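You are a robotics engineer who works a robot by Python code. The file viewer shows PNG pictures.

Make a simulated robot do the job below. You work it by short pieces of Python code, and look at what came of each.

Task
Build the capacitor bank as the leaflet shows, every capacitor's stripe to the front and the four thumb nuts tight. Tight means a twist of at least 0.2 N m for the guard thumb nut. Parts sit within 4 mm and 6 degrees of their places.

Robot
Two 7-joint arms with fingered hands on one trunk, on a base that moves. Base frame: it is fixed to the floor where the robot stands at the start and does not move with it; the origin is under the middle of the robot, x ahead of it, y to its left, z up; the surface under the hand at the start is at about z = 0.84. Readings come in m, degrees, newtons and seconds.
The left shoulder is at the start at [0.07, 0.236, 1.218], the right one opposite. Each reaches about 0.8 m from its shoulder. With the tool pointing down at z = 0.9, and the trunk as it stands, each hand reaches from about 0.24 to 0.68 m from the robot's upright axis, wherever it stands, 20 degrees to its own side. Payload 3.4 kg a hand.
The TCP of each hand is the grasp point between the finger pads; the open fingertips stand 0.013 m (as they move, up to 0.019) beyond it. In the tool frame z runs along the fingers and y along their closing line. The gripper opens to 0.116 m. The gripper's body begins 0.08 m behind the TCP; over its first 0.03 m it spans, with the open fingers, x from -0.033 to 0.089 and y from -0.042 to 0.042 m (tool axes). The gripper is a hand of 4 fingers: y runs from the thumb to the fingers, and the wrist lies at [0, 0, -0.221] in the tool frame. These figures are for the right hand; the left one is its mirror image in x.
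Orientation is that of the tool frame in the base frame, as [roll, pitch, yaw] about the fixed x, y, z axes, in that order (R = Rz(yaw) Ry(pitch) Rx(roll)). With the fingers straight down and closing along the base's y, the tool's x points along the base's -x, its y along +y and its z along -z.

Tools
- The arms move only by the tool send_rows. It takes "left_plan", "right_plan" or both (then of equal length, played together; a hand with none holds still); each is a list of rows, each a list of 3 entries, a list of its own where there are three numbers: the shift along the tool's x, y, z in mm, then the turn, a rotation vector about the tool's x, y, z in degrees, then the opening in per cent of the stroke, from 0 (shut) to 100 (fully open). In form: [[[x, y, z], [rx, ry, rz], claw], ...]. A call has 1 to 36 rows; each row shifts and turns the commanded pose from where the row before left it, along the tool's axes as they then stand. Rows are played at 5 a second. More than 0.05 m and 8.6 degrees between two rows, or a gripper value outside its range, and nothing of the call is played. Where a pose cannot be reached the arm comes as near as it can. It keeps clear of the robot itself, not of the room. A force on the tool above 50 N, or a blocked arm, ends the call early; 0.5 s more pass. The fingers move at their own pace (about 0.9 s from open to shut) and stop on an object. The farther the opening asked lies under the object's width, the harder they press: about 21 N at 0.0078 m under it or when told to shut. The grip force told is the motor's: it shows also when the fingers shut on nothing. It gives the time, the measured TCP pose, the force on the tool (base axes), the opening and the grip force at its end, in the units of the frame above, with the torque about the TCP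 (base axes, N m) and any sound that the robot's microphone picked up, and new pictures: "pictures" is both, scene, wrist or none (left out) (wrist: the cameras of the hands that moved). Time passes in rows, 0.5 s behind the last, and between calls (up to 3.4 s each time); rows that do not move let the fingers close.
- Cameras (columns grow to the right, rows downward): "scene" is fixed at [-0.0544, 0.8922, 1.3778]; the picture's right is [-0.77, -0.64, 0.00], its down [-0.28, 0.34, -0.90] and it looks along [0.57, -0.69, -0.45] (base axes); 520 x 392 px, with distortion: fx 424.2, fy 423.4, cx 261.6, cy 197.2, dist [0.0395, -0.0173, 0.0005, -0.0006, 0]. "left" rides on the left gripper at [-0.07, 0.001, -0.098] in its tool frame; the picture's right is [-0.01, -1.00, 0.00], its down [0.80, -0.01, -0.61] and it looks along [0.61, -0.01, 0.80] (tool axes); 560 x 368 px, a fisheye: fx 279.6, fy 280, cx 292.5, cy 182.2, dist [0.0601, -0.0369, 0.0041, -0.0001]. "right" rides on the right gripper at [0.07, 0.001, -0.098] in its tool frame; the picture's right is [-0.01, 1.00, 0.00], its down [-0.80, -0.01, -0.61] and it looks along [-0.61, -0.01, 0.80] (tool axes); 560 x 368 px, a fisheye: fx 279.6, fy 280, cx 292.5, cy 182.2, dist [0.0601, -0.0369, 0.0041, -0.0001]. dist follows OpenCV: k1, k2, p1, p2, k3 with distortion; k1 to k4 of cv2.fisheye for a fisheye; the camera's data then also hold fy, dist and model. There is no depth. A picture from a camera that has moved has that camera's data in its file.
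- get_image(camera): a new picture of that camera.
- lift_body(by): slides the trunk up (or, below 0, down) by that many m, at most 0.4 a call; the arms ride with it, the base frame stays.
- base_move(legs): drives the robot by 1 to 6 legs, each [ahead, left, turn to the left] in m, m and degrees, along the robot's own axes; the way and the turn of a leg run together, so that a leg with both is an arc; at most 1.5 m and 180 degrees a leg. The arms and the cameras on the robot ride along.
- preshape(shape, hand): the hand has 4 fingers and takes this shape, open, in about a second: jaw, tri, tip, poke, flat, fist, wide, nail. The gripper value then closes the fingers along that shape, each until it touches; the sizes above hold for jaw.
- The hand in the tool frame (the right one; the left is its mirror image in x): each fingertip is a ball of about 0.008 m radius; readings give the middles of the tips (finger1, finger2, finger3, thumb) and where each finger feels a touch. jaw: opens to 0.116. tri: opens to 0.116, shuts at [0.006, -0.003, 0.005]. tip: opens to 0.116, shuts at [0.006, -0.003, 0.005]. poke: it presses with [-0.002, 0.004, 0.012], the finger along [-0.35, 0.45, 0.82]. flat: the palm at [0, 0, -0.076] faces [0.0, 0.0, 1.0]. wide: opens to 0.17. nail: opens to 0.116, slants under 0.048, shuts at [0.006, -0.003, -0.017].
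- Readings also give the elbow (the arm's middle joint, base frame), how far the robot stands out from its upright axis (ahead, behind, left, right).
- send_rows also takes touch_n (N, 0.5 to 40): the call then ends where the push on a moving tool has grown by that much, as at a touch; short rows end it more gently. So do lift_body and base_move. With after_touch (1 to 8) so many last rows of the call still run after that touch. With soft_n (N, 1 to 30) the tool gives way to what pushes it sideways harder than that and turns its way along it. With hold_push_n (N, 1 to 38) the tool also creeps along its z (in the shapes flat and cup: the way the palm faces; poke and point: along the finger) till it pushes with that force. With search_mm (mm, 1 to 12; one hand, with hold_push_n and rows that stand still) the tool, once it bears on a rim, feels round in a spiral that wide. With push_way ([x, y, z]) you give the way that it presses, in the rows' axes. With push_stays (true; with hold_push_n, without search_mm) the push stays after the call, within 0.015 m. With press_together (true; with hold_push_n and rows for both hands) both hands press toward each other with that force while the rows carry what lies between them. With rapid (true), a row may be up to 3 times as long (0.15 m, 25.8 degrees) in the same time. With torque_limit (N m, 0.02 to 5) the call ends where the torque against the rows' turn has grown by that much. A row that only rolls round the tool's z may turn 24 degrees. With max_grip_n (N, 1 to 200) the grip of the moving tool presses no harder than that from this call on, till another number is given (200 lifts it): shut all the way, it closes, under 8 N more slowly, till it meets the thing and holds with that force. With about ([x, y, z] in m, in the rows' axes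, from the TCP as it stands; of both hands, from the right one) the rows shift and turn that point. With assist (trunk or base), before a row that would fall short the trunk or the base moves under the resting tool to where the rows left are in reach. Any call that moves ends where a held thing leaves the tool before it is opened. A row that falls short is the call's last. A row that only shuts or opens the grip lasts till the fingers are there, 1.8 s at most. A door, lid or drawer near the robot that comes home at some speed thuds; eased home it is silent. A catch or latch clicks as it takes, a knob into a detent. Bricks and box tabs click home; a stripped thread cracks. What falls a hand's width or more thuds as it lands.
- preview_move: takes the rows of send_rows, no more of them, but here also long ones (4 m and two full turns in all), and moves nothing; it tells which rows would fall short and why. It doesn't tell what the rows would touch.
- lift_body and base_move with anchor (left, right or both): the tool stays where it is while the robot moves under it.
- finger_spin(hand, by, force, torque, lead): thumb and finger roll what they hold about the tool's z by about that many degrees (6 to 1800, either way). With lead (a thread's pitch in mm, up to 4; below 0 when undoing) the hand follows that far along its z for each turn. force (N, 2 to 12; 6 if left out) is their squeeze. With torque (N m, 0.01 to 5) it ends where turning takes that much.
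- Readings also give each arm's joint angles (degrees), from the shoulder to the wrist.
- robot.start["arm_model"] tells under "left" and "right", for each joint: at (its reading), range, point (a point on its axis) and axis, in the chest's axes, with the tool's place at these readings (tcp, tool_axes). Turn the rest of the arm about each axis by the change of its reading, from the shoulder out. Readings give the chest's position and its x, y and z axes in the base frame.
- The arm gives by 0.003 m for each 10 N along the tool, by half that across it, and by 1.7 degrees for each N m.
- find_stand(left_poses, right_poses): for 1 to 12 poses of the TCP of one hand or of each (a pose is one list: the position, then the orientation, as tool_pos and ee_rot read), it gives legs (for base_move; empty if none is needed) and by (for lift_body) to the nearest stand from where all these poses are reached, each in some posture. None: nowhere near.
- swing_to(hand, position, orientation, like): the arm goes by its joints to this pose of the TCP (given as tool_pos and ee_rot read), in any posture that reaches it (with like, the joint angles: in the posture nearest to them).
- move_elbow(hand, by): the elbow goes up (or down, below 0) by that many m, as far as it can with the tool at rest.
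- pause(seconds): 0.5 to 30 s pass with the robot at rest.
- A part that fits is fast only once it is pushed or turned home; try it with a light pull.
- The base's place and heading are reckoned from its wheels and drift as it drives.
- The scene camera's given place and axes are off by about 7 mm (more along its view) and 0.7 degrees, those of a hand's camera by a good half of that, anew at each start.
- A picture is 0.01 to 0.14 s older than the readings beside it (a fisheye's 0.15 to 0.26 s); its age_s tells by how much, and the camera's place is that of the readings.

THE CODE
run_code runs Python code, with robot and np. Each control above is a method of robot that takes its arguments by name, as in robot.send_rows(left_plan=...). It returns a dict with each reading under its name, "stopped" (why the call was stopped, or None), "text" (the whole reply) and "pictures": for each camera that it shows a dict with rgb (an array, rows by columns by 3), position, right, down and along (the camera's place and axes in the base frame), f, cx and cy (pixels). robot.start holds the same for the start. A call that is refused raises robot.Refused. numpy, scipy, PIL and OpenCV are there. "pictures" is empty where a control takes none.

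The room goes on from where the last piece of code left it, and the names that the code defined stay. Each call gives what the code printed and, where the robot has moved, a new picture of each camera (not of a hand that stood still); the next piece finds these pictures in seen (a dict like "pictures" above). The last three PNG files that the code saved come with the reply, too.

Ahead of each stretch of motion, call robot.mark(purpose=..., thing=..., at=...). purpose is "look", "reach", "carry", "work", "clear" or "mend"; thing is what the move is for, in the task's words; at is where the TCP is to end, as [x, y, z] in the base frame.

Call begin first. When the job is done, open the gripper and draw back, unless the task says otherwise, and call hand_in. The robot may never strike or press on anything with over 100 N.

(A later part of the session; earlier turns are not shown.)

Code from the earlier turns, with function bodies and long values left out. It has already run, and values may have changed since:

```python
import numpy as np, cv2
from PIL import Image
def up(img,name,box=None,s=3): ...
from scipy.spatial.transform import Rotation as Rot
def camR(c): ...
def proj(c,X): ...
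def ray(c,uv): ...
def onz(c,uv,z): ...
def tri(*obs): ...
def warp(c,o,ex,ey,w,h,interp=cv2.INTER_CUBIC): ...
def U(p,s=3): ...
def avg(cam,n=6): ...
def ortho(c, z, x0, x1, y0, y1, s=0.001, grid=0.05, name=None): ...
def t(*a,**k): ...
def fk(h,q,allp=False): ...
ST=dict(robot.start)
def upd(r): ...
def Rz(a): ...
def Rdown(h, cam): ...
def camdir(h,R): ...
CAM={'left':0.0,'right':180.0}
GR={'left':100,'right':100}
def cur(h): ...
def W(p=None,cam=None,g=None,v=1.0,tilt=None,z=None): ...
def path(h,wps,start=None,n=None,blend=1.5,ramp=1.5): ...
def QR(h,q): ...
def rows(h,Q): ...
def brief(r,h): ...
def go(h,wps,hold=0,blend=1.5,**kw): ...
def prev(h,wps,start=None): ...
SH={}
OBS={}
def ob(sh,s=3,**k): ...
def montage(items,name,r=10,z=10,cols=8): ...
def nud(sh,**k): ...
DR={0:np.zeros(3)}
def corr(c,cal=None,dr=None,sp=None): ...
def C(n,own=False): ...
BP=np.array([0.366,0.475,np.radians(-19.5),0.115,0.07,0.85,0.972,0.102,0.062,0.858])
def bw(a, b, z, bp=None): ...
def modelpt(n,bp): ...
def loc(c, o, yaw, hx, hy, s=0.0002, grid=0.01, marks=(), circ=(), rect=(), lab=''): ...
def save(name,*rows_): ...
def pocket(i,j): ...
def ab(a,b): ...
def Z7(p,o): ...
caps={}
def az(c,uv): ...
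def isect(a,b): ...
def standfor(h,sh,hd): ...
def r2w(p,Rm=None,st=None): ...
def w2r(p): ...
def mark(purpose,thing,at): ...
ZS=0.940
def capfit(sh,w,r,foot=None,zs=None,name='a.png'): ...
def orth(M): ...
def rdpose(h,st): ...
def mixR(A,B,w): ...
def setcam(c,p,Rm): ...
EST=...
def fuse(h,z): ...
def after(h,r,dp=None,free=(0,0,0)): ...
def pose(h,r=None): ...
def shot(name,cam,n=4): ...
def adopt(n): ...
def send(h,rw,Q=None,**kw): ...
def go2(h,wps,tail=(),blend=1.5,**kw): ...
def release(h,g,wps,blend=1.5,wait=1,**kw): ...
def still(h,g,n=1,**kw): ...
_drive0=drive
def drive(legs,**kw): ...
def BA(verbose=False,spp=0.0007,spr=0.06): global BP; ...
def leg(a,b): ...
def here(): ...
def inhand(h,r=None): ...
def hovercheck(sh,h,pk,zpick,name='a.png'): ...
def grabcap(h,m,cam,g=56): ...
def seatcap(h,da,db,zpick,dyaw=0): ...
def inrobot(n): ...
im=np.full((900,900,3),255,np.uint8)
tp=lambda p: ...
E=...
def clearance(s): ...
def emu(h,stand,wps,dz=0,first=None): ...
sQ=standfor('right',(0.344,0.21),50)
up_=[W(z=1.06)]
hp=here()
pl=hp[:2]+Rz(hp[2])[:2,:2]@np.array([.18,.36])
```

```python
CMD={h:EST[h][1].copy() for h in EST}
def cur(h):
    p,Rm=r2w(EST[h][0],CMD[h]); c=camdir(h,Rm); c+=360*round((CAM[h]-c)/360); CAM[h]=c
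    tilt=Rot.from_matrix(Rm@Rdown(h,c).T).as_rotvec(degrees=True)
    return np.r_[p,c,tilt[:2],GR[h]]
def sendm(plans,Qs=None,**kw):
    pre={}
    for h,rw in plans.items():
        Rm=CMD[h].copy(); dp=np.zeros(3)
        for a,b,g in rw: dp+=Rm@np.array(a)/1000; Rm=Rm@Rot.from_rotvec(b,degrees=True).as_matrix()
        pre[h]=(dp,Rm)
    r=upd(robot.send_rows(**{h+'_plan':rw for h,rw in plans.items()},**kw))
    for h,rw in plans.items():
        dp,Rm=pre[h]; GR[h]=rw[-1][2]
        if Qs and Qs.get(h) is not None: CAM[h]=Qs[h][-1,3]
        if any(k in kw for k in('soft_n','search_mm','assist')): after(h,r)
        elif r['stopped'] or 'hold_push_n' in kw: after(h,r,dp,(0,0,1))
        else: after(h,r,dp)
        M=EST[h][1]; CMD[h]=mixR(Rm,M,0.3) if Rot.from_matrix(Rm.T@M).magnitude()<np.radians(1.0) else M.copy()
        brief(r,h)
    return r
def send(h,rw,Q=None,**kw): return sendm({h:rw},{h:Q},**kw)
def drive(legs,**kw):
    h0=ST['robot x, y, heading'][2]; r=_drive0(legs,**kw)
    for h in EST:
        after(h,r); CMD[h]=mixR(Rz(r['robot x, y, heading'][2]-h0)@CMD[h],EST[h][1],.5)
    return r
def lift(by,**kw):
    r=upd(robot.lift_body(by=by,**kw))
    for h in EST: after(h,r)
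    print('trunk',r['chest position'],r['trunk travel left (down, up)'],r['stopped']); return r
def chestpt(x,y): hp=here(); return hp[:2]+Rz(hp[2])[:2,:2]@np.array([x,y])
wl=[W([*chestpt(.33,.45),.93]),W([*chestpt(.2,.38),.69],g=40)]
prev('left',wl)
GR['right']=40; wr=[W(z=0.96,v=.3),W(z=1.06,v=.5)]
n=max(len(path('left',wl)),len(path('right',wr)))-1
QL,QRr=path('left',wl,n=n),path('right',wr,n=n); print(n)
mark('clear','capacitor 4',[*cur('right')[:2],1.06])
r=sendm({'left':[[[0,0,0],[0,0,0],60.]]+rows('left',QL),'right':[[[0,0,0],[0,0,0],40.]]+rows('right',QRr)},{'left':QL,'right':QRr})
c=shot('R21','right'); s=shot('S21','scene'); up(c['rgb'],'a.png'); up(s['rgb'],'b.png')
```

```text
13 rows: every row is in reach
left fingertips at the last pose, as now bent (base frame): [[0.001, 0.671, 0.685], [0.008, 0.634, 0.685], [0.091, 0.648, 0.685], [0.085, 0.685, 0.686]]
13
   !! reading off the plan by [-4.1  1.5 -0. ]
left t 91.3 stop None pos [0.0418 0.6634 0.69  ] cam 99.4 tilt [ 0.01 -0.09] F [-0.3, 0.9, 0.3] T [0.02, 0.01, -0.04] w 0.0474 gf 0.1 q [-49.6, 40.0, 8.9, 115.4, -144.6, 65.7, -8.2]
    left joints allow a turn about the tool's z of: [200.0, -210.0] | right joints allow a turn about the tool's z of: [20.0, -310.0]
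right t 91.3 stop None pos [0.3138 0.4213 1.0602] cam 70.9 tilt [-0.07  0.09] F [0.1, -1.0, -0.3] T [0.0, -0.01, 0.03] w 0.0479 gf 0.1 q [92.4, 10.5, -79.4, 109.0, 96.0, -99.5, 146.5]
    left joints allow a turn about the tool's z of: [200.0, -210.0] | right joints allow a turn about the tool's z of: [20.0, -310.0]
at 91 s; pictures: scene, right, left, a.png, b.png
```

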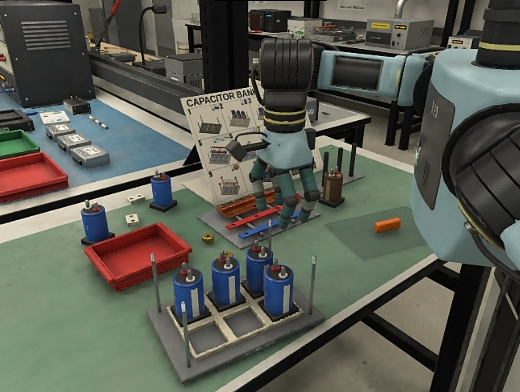

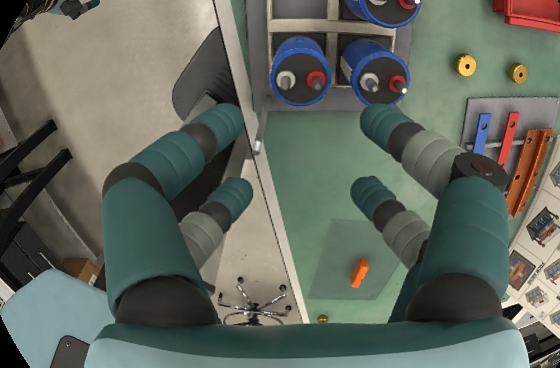

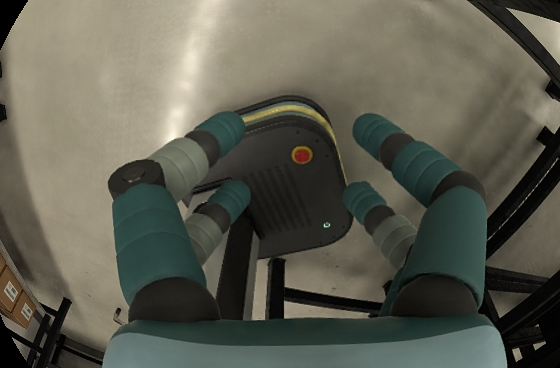

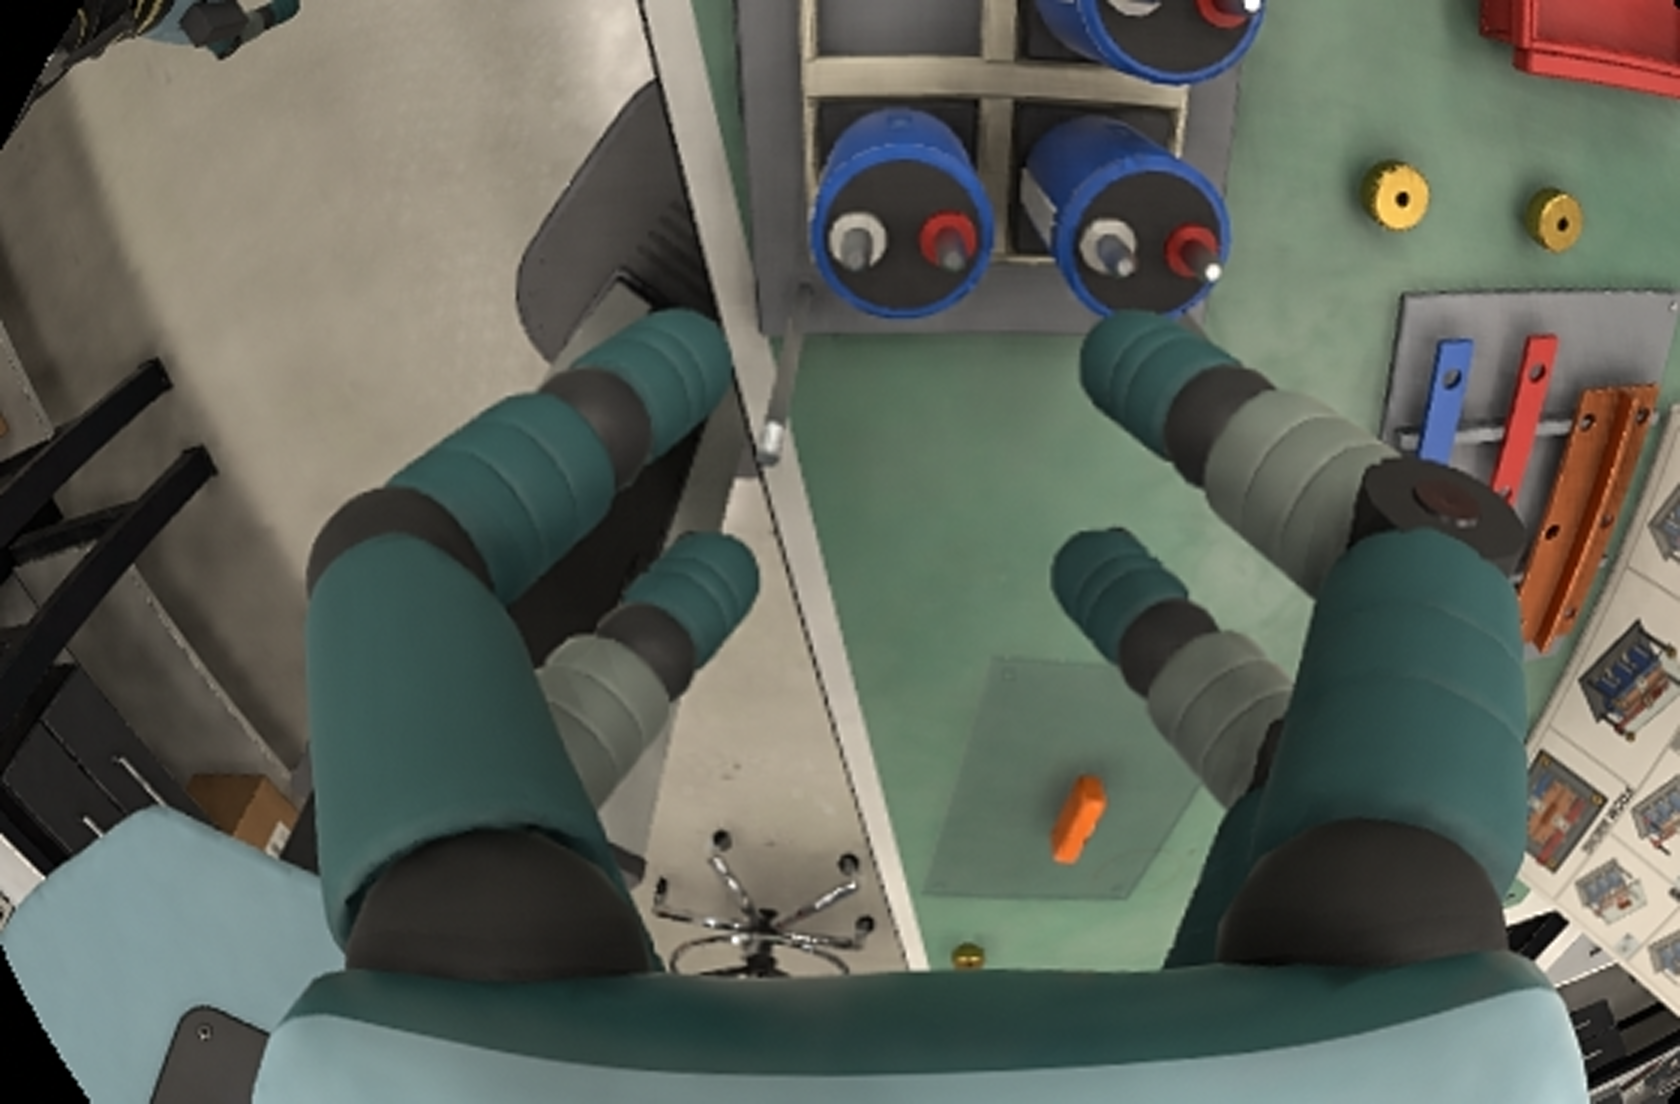

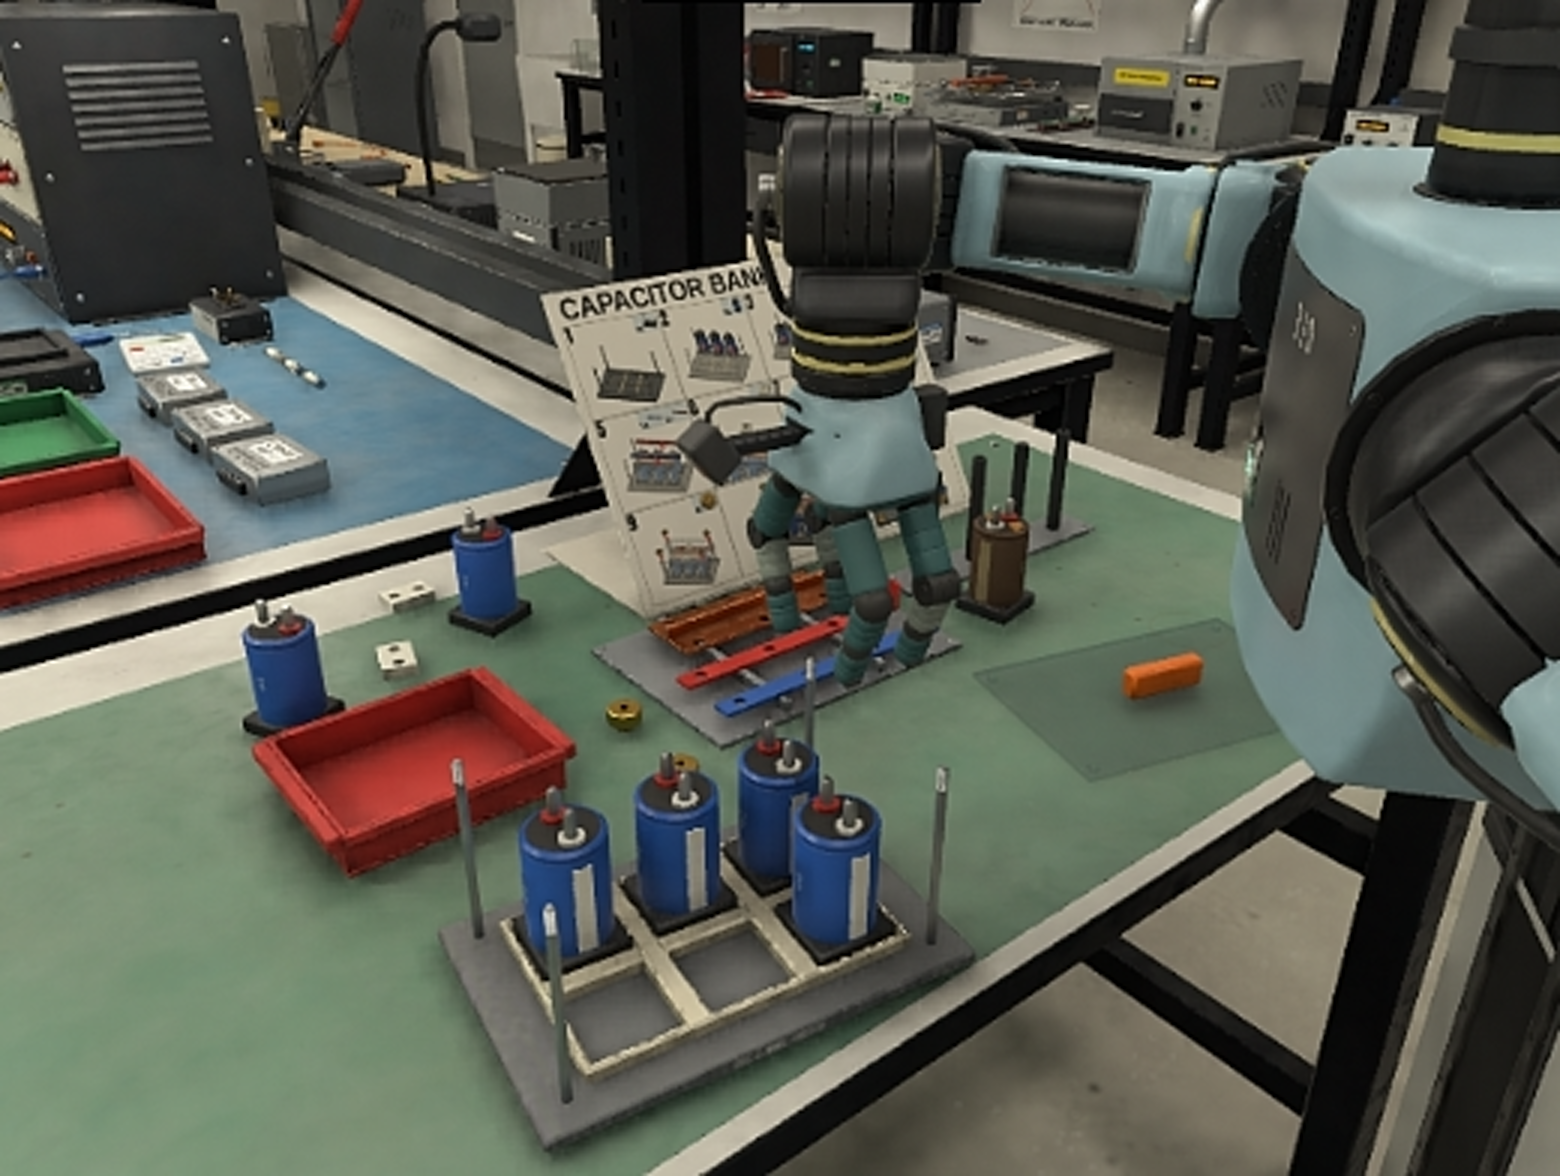

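```python
ob('R21',n1=(1402,199),n2=(1563,223),P4w=(854,265),P4r=(953,263),P3w=(1124,266),P3r=(1213,271),P2r=(1252,3),rtFR=(768,459),rbFR=(805,291),b3=(1452,378),r3=(1537,373),c3=(1587,421),c6=(1641,415),c2=(1552,532),n3=(968,961))
ob('S21',P2r=(667,753),P2w=(685,773),P3r=(769,722),P3w=(788,742),P4r=(829,780),P4w=(849,800))
BA()
mark('reach','capacitor 5 (front row)',[*caps['E'],0.908])
r=drive([leg(here(),sQ)]); print(here(),sQ,clearance(here()))
assert r['stopped'] is None
c=shot('R22','right'); s=shot('S22','scene'); up(c['rgb'],'a.png'); up(s['rgb'],'b.png',s=2)
```

```text
rms px 0.34 big [(('L0', 'Aw'), [-1.4, 0.4]), (('L1', 'n4'), [0.1, 1.4]), (('L4', 'rbBL'), [1.4, 0.2]), (('L6', 'rbBR'), [-0.4, -1.5]), (('L6', 'fFL'), [0.5, 1.6]), (('L2', 'mid mm'), [0.3, -0.1]), (('R8', 'mid mm'), [-0.0, -0.1]), (('R14', 'mid mm'), [-0.1, -0.2])]
left [-2.6 -1.2 -2.7] [-0.22  0.15 -0.07] +- [0.3 1.2 1.6] [0.05 0.06 0.06]
right [-3.6  0.8  3.2] [-0.2  -0.14  0.03] +- [0.2 1.2 1.6] [0.06 0.05 0.04]
scene [-9.3 -3.1  2.8] [-0.36 -0.66 -0.76] +- [1.3 2.  1.5] [0.06 0.08 0.07]
BP [0.3719 0.4758] -19.0 [0.1153 0.0699 0.8484 0.9731 0.1033 0.0669 0.8553] +- [0.4 0.4 1.4 0.2 0.1 2.  2.  0.2 0.2 2. ]
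stands {1: [-1.23, 0.68, -0.02], 2: [-0.75, 2.91, 0.08]}
{'R17': [0.01, -0.37, -0.09, -0.01, -0.0, -0.0], 'R19': [-1.15, -0.65, 0.28, 0.02, 0.01, 0.04], 'R21': [0.16, 0.33, -0.24, -0.01, -0.03, 0.01]}
stand 3 [0.1147, 0.3054, 50.0] stop None t 93.2 chest [0.1181, 0.3082, 1.2128]
[]
[ 0.11441942  0.30845599 50.07961152] [ 0.11745233  0.30871755 50.        ] 0.03154714988927135
at 93 s; pictures: scene, right, left, a.png, b.png
```

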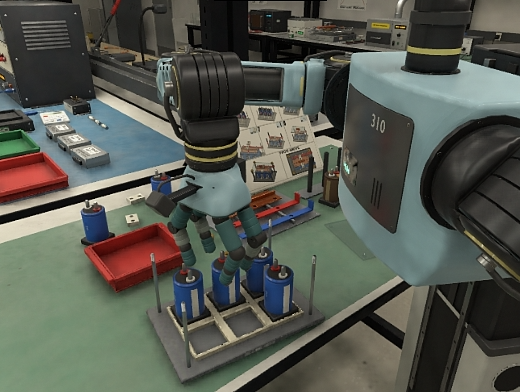

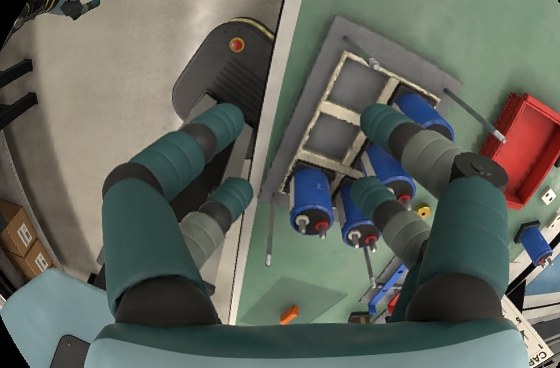

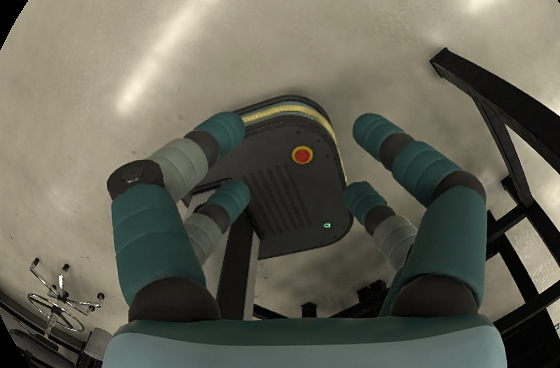

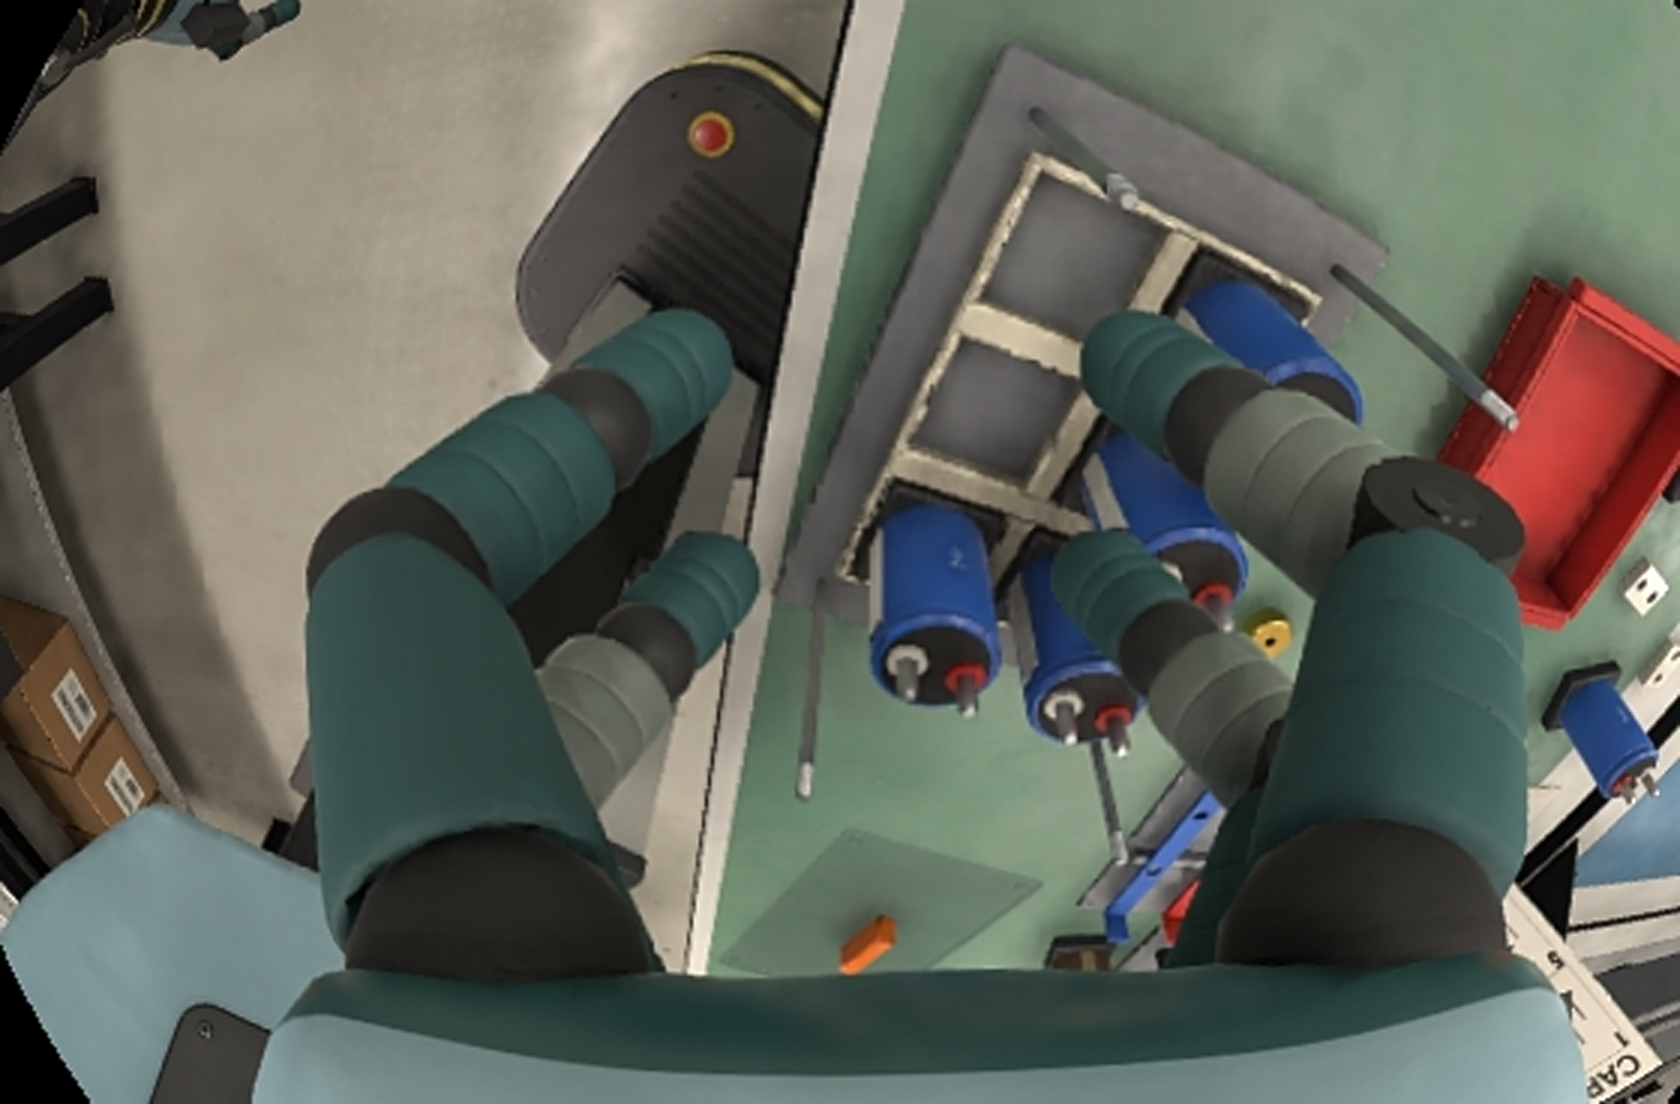

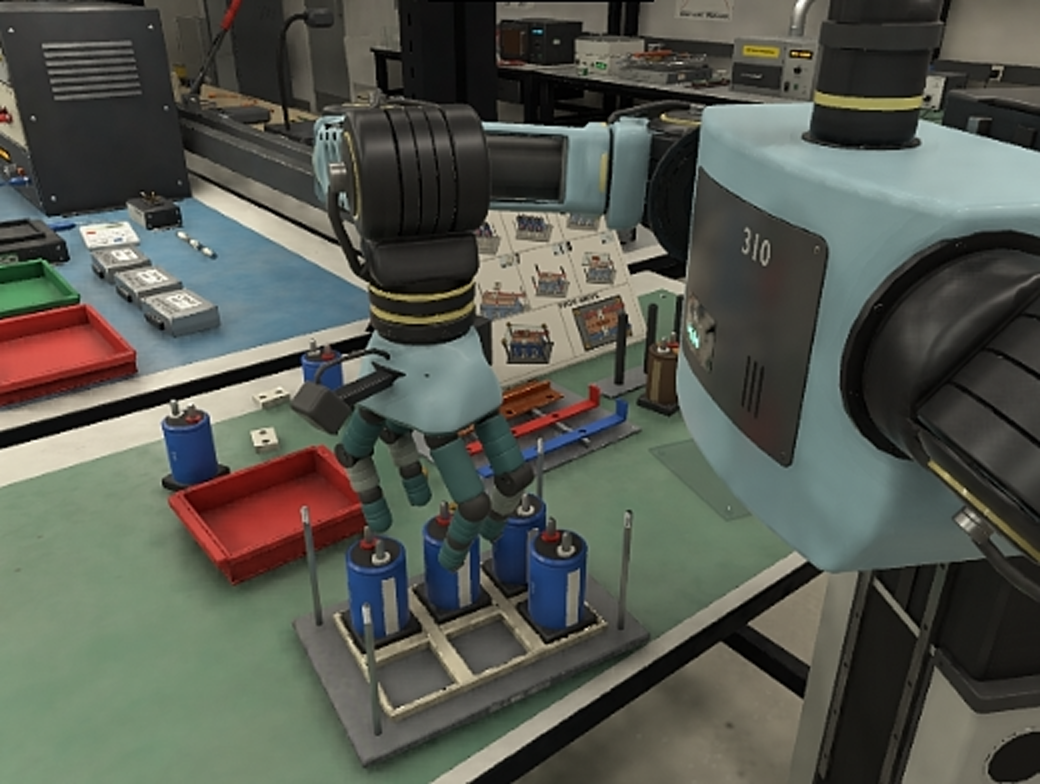

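```python
ob('R22',rbFL=(1037,114),rtFL=(1129,201),rbBL=(1337,271),rtBL=(1511,423),rtFR=(804,795),rbFR=(823,582),rtBR=(1121,860),fFL=(1034,151),fBL=(1323,299),P4w=(908,699),P4r=(968,712),P3w=(1071,741),P3r=(1122,752),n1=(1270,637),b2=(1201,815),Ra1=(1640,585),Ra2=(1651,594))
BA(); adopt('R22')
TLf=tri((C('R22',1),U((1662,1062))),(C('S0'),U((541,295)))); print('leaflet TL',TLf)
r=go2('right',[W([.52,.49,1.06],97,55),W([*caps['E'],1.04],99,58),W(z=1.005,v=.5)],blend=2)
print(r['right_elbow'])
c=shot('R23','right'); up(c['rgb'],'a.png')
```

```text
rms px 0.34 big [(('L0', 'Aw'), [-1.4, 0.4]), (('L1', 'n4'), [0.1, 1.4]), (('L4', 'rbBL'), [1.5, 0.2]), (('L6', 'rbBR'), [-0.4, -1.5]), (('L6', 'fFL'), [0.5, 1.6]), (('L2', 'mid mm'), [0.3, -0.0]), (('R8', 'mid mm'), [0.0, -0.1]), (('R14', 'mid mm'), [-0.1, -0.2])]
left [-2.6 -1.2 -2.7] [-0.22  0.14 -0.08] +- [0.3 1.2 1.6] [0.05 0.06 0.06]
right [-3.6  0.9  3.2] [-0.2  -0.14  0.04] +- [0.2 1.2 1.6] [0.06 0.05 0.04]
scene [-9.3 -3.2  2.9] [-0.37 -0.65 -0.77] +- [1.3 2.  1.5] [0.06 0.08 0.07]
BP [0.3719 0.4758] -19.01 [0.1153 0.07   0.8484 0.973  0.1032 0.0669 0.8553] +- [0.4 0.4 1.4 0.2 0.1 2.  2.  0.2 0.1 2. ]
stands {1: [-1.22, 0.67, -0.02], 2: [-0.76, 3.0, 0.08], 3: [-0.59, 1.44, -0.02]}
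{'R19': [-1.15, -0.62, 0.23, 0.03, 0.01, 0.03], 'R21': [0.19, 0.29, -0.27, -0.0, -0.02, 0.01], 'R22': [-0.0, 0.0, 0.5, -0.01, -0.02, -0.0]}
leaflet TL (array([0.8483, 0.1788, 1.1033]), [[-0.5, 0.2], [-0.5, -0.0]])
right t 98.0 stop None pos [0.8061 0.2939 1.004 ] cam 99.1 tilt [0.03 0.01] F [-0.2, -0.8, -0.3] T [0.04, 0.01, -0.02] w 0.0648 gf 0.0 q [74.3, 83.4, -70.7, 83.3, 87.9, -93.4, 40.6]
    right joints allow a turn about the tool's z of: [130.0, -210.0]
[0.5864, 0.0791, 1.2061]
at 98 s; pictures: scene, right, a.png
```

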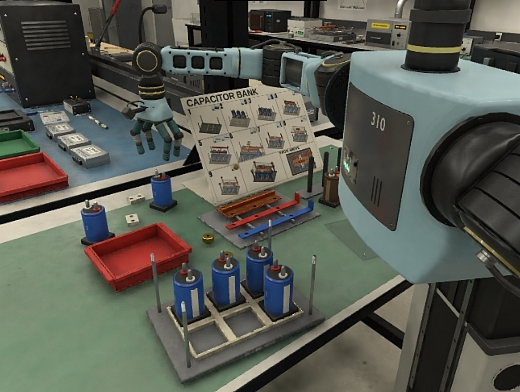

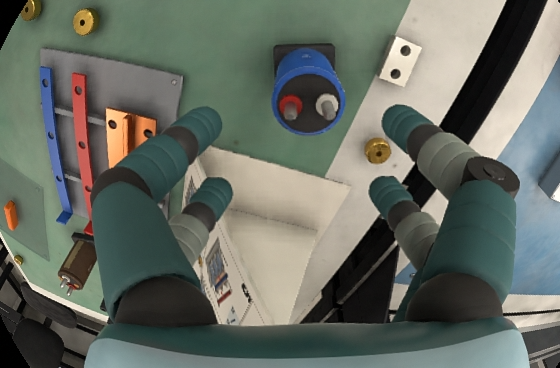

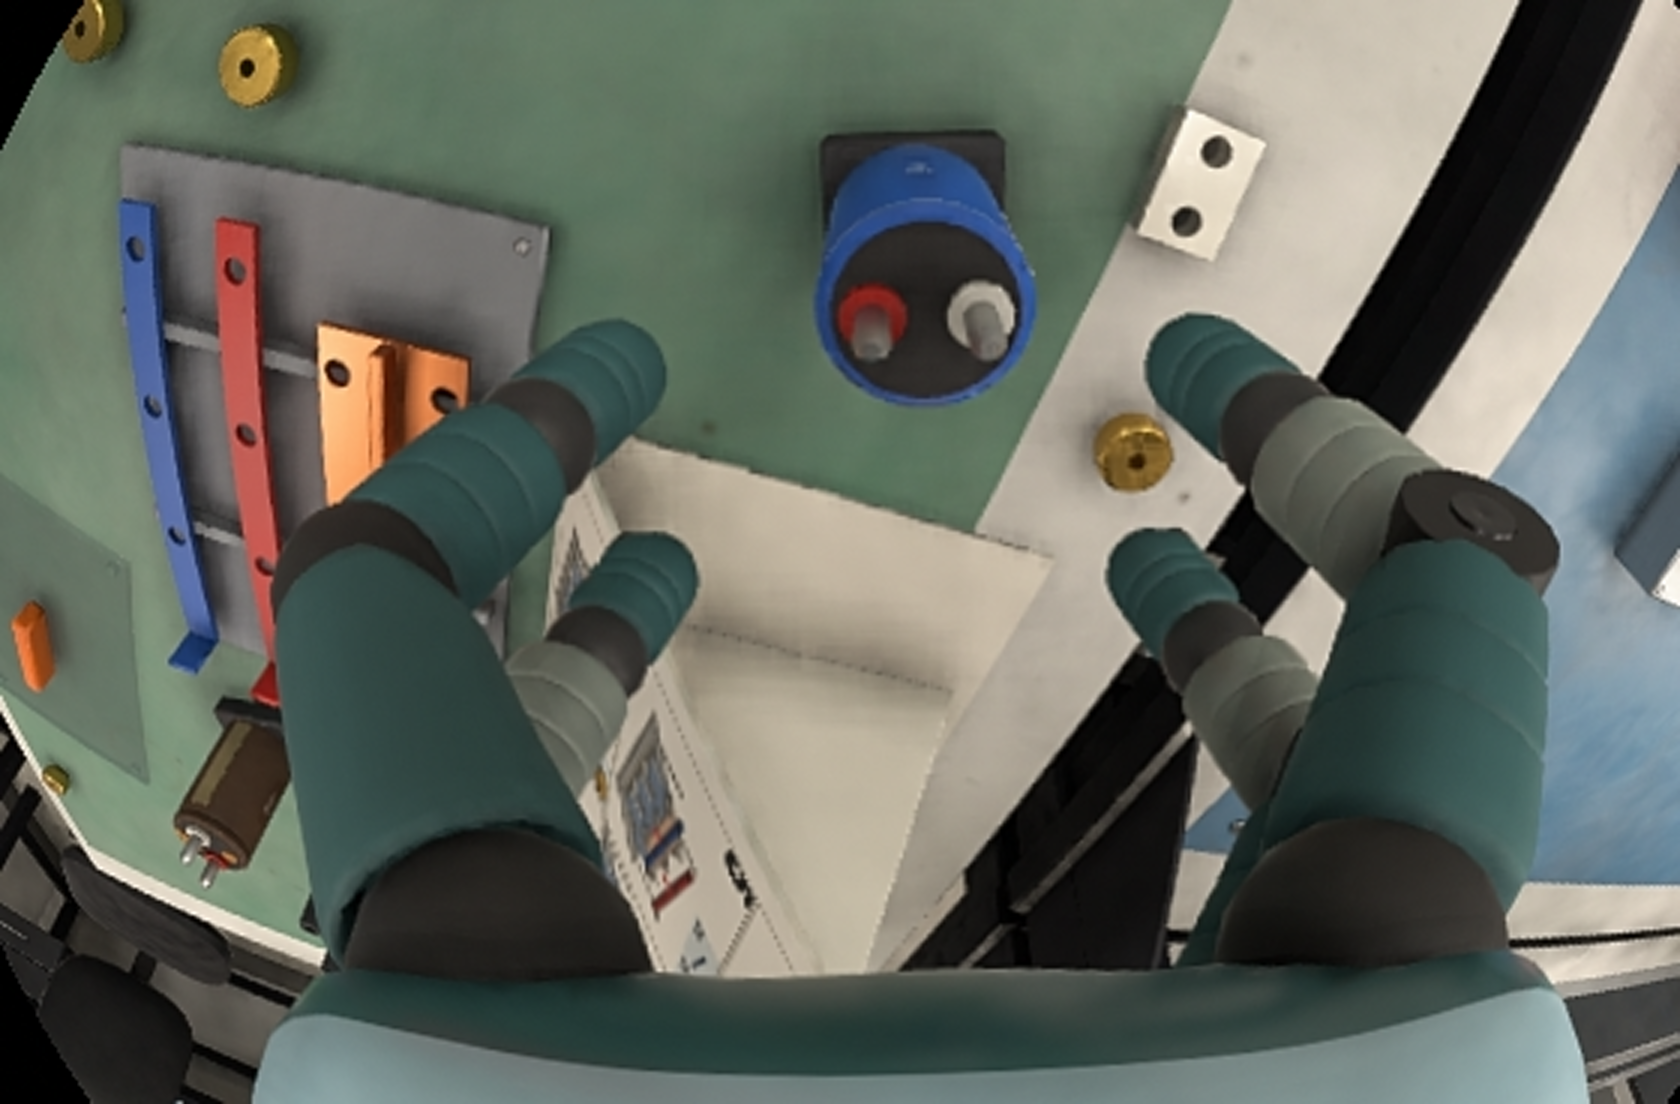

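```python
ob('R23',n1=(80,28),n2=(246,68),n4=(1136,461),Rb1=(1216,151),Rb2=(1186,220),b3=(135,247),b2=(152,404),b1=(176,533),r3=(234,268),r2=(245,433),c3=(337,372),c6=(446,399),n3=(51,781))
BA(); adopt('R23')
m,ang=capfit('R23',(992,349),(872,350),((830,134),(996,130)),name='b.png')
assert np.linalg.norm(m-caps['E'])<0.009
r=grabcap('right',m,ang+90)
c=shot('R24','right'); zpick=cur('right')[2]
assert len(r.get('right_touch',[]))==4 and 0.028<r['right_grip_width']<0.04
yaw=np.degrees(BP[2]); pk=pocket(-1,0); cam=yaw+270; tg=pk-(Rdown('right',cam)@inhand('right'))[:2]
mark('carry','capacitor 5 to the front middle pocket',[*tg,0.919])
r=go2('right',[W(z=.99),W([.74,.36,1.06],125),W([.52,.48,1.06],200),W([*tg,1.06],cam),W(z=.96,v=.8),W(z=.942,v=.4)],blend=2)
c=shot('R25','right'); up(c['rgb'],'a.png')
```

```text
rms px 0.35 big [(('L0', 'Aw'), [-1.4, 0.4]), (('L1', 'n4'), [0.3, 2.2]), (('L4', 'rbBL'), [1.5, 0.2]), (('L6', 'rbBR'), [-0.5, -1.5]), (('L6', 'fFL'), [0.5, 1.6]), (('L6', 'Rb2'), [-1.5, -0.0]), (('L2', 'mid mm'), [0.3, -0.0]), (('R8', 'mid mm'), [0.0, -0.0]), (('R14', 'mid mm'), [-0.1, -0.1])]
left [-2.6 -1.2 -2.7] [-0.24  0.16 -0.08] +- [0.3 1.2 1.6] [0.05 0.06 0.06]
right [-3.6  0.7  3.1] [-0.26 -0.13  0.04] +- [0.2 1.2 1.6] [0.05 0.05 0.04]
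scene [-9.2 -3.   3.3] [-0.35 -0.66 -0.75] +- [1.2 2.  1.4] [0.06 0.08 0.07]
BP [0.3719 0.4757] -19.0 [0.1152 0.0699 0.8486 0.9732 0.1032 0.0669 0.8556] +- [0.4 0.4 1.4 0.1 0.1 2.  2.  0.2 0.1 2. ]
stands {1: [-1.33, 0.73, -0.01], 2: [-0.7, 2.83, 0.09], 3: [0.0, 0.99, -0.04]}
{'R21': [0.23, 0.3, -0.29, 0.01, -0.03, 0.01], 'R22': [-0.47, 0.27, 0.4, 0.01, -0.01, 0.0], 'R23': [0.47, -0.27, -0.69, -0.04, -0.02, -0.0]}
middle [0.8147 0.2907 0.94  ] stripe 9.6 gap 0.0247
foot 10.6 edge dist 0.0274
right t 101.8 stop None pos [0.8144 0.2908 0.9081] cam 100.5 tilt [-0.04  0.05] F [0.1, 1.2, -0.6] T [-0.02, 0.04, -0.02] w 0.0333 gf 10.3 q [64.4, 80.5, -75.0, 78.3, 88.2, -79.2, 37.2]
    right_mean force: [-0.28, -0.11, -0.13] | right_touch: [[0.0154, 0.0201, 0.0053], [-0.0157, 0.0204, 0.0039], [-0.016, -0.0191, 0.0036], [0.015, -0.0196, 0.0042]] | right joints allow a turn about the tool's z of: [130.0, -210.0]
in hand [0.3 0.1 0. ] touches 4
right t 108.6 stop None pos [0.3398 0.4873 0.9422] cam 251.0 tilt [-0.01  0.07] F [-0.9, -0.1, -1.6] T [-0.03, 0.0, -0.01] w 0.0333 gf 15.0 q [78.3, 32.3, -91.1, 133.5, 77.6, -91.4, -9.8]
    right_touch: [[0.016, 0.0194, 0.0052], [-0.0159, 0.0196, 0.0047], [-0.0164, -0.0181, 0.0042], [0.0155, -0.0188, 0.0042]] | right joints allow a turn about the tool's z of: [190.0, -160.0]
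at 109 s; pictures: scene, right, b.png, a.png
```

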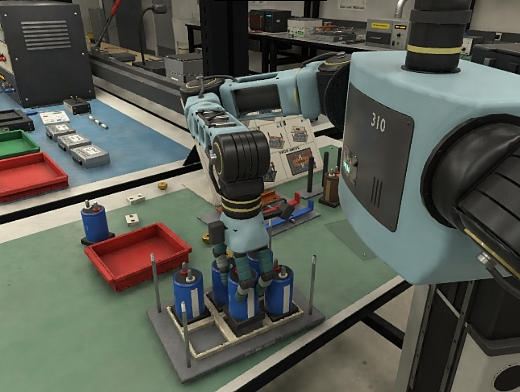

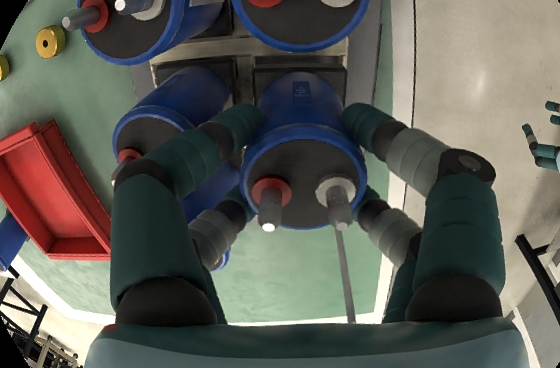

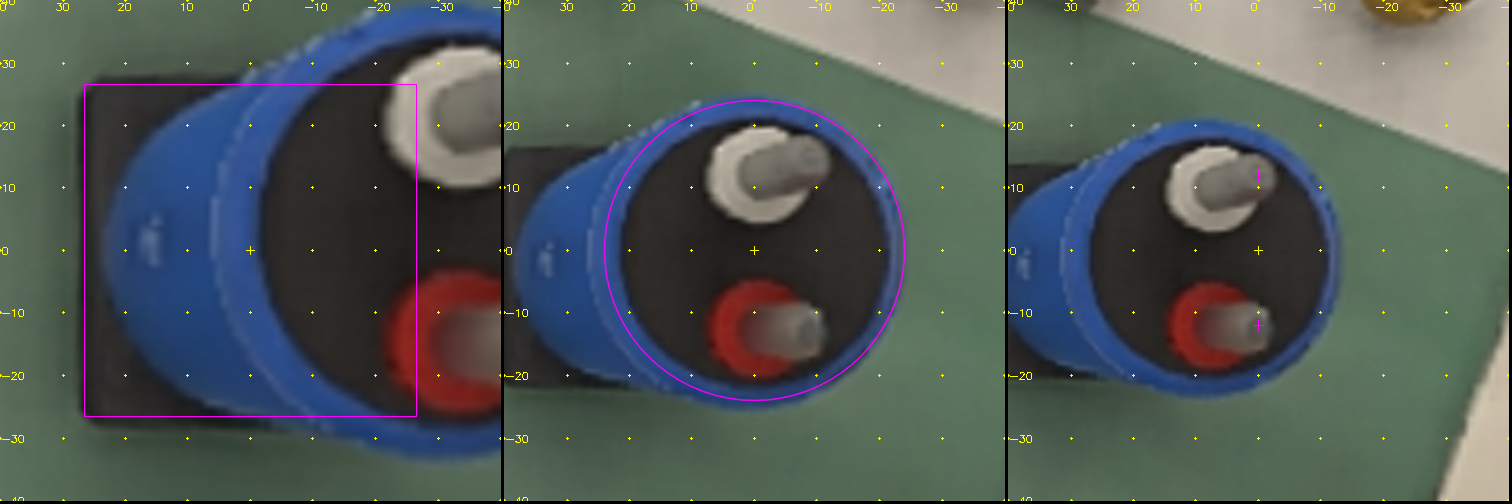

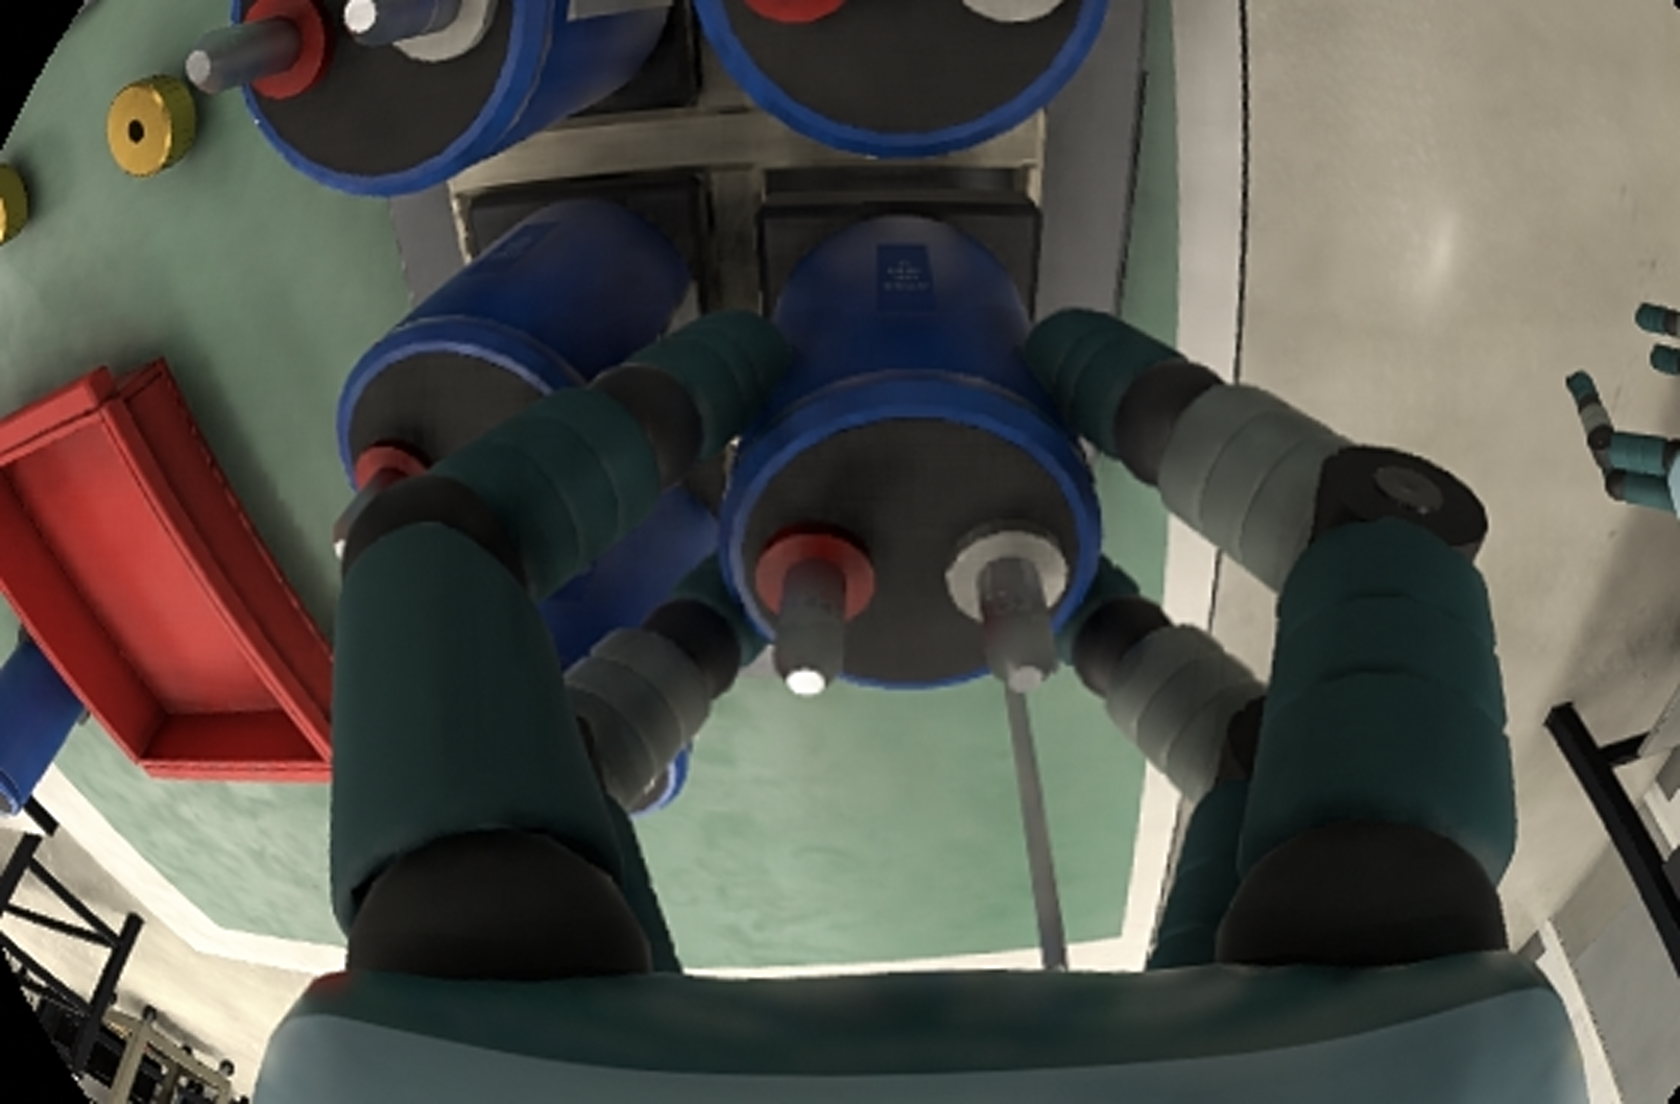

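```python
OBS.pop(('L1','n4'))
ob('R25',n1=(136,131),P3r=(199,68),P3w=(360,14))
BA(); adopt('R25')
def hovercheck(sh,h,pk,zpick,name='a.png'):
    yaw=np.degrees(BP[2]); p=cur(h); zb=p[2]-zpick+ZS-0.102; c=dict(C(sh,1)); c['rgb']=(255*(c['rgb']/255.)**0.6).astype(np.uint8)
    save(name,[loc(c,[*pk,BP[9]],yaw,.045,.045,0.00013,rect=[(0,0,.029,.029)],lab='frame'),loc(c,[*pk,zb],yaw,.045,.045,0.00013,rect=[(0,0,.0265,.0265)],lab='foot %.4f'%zb)])
    q=pose(h); ax=q[0]+q[1]@(inhand(h)+[0,0,.004]); d=Rz(-yaw)[:2,:2]@(ax[:2]-pk); print('axis off a,b mm',(d*1000).round(1),'cam',p[3]-yaw)
hovercheck('R25','right',pocket(-1,0),zpick)
```

```text
rms px 0.34 big [(('L0', 'Aw'), [-1.4, 0.4]), (('L4', 'rbBL'), [1.5, 0.2]), (('L6', 'rbBR'), [-0.5, -1.5]), (('L6', 'fFL'), [0.5, 1.6]), (('L6', 'Rb2'), [-1.4, -0.1]), (('L2', 'mid mm'), [0.3, -0.0]), (('R8', 'mid mm'), [0.1, -0.1]), (('R14', 'mid mm'), [-0.0, -0.1])]
left [-2.6 -1.1 -2.6] [-0.22  0.16 -0.09] +- [0.3 1.2 1.6] [0.05 0.06 0.06]
right [-3.6  0.8  3.3] [-0.24 -0.13  0.02] +- [0.2 1.2 1.6] [0.05 0.04 0.04]
scene [-8.9 -3.2  3.2] [-0.36 -0.68 -0.77] +- [1.2 2.  1.4] [0.06 0.08 0.07]
BP [0.3719 0.4757] -18.98 [0.1152 0.0699 0.8486 0.9732 0.1032 0.0669 0.8555] +- [0.4 0.4 1.3 0.1 0.1 2.  2.  0.2 0.1 2. ]
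stands {1: [-1.36, 0.68, -0.0], 2: [-0.71, 2.78, 0.1], 3: [-0.07, 1.53, -0.04]}
{'R22': [-0.53, -0.1, 0.5, -0.0, -0.01, 0.0], 'R23': [0.61, -0.39, -0.58, -0.04, -0.02, 0.01], 'R25': [-0.09, 0.49, -0.09, -0.0, 0.0, -0.01]}
axis off a,b mm [-1.1  1.3] cam 270.0228026414746
at 109 s; pictures: a.png
```

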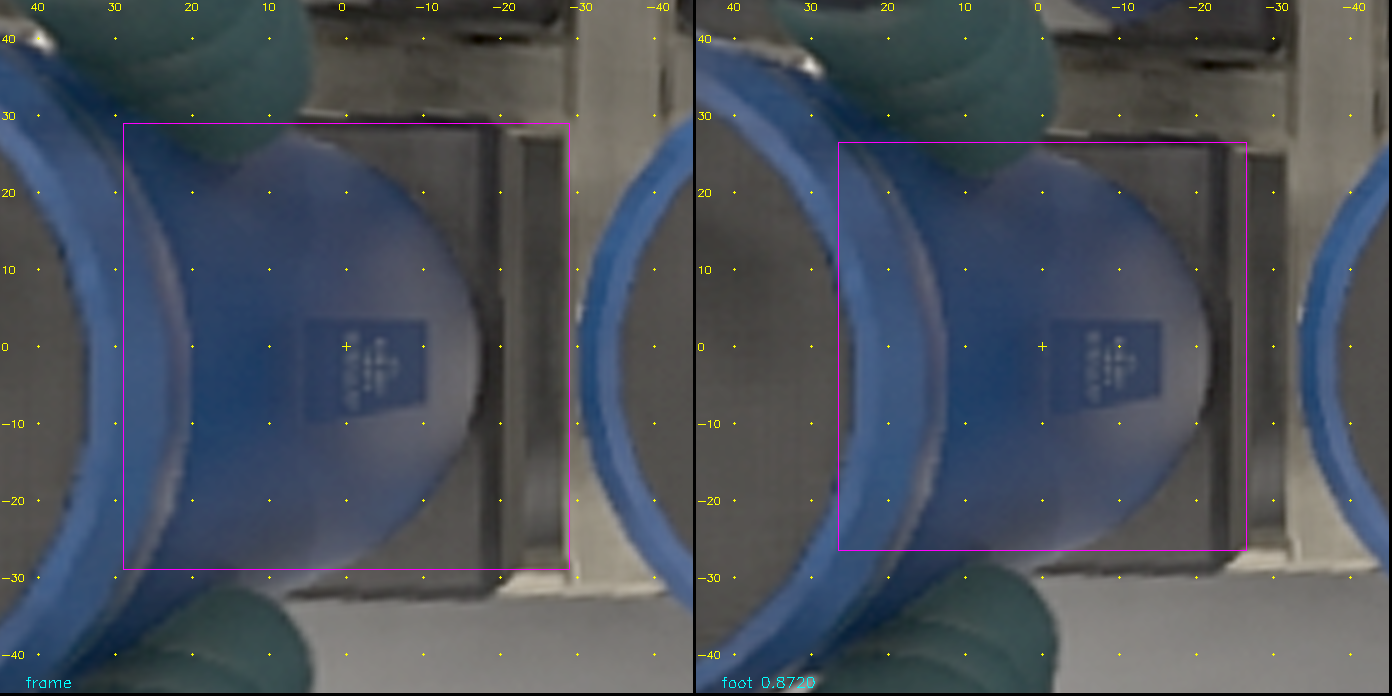

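```python
r=seatcap('right',0.0013,-0.0018,zpick)
c=shot('R26','right'); up(c['rgb'],'a.png',(140,0,480,200),4)
```

```text
right t 110.8 stop stopped in row 8 (right hand): the force on the tool changed by as much as was asked; the commanded pose now lies on the row's line, as far along as the tool got pos [0.3401 0.4861 0.92  ] cam 251.1 tilt [-0.02  0.04] F [-0.2, 0.1, -0.6] T [0.04, -0.05, 0.02] w 0.0333 gf 14.9 q [76.1, 32.6, -93.9, 132.8, 73.5, -89.6, -10.2]
    right_touch: [[0.0158, 0.0194, 0.0046], [-0.016, 0.0192, 0.0041], [-0.0162, -0.019, 0.0038], [0.0155, -0.0182, 0.0041]] | right joints allow a turn about the tool's z of: [190.0, -160.0] | stopped in row 8 (right hand): the force on the tool changed by as much as was asked; the commanded pose now lies on the row's line, as far along as the tool got
rise 0.0119
at 111 s; pictures: scene, right, a.png
```

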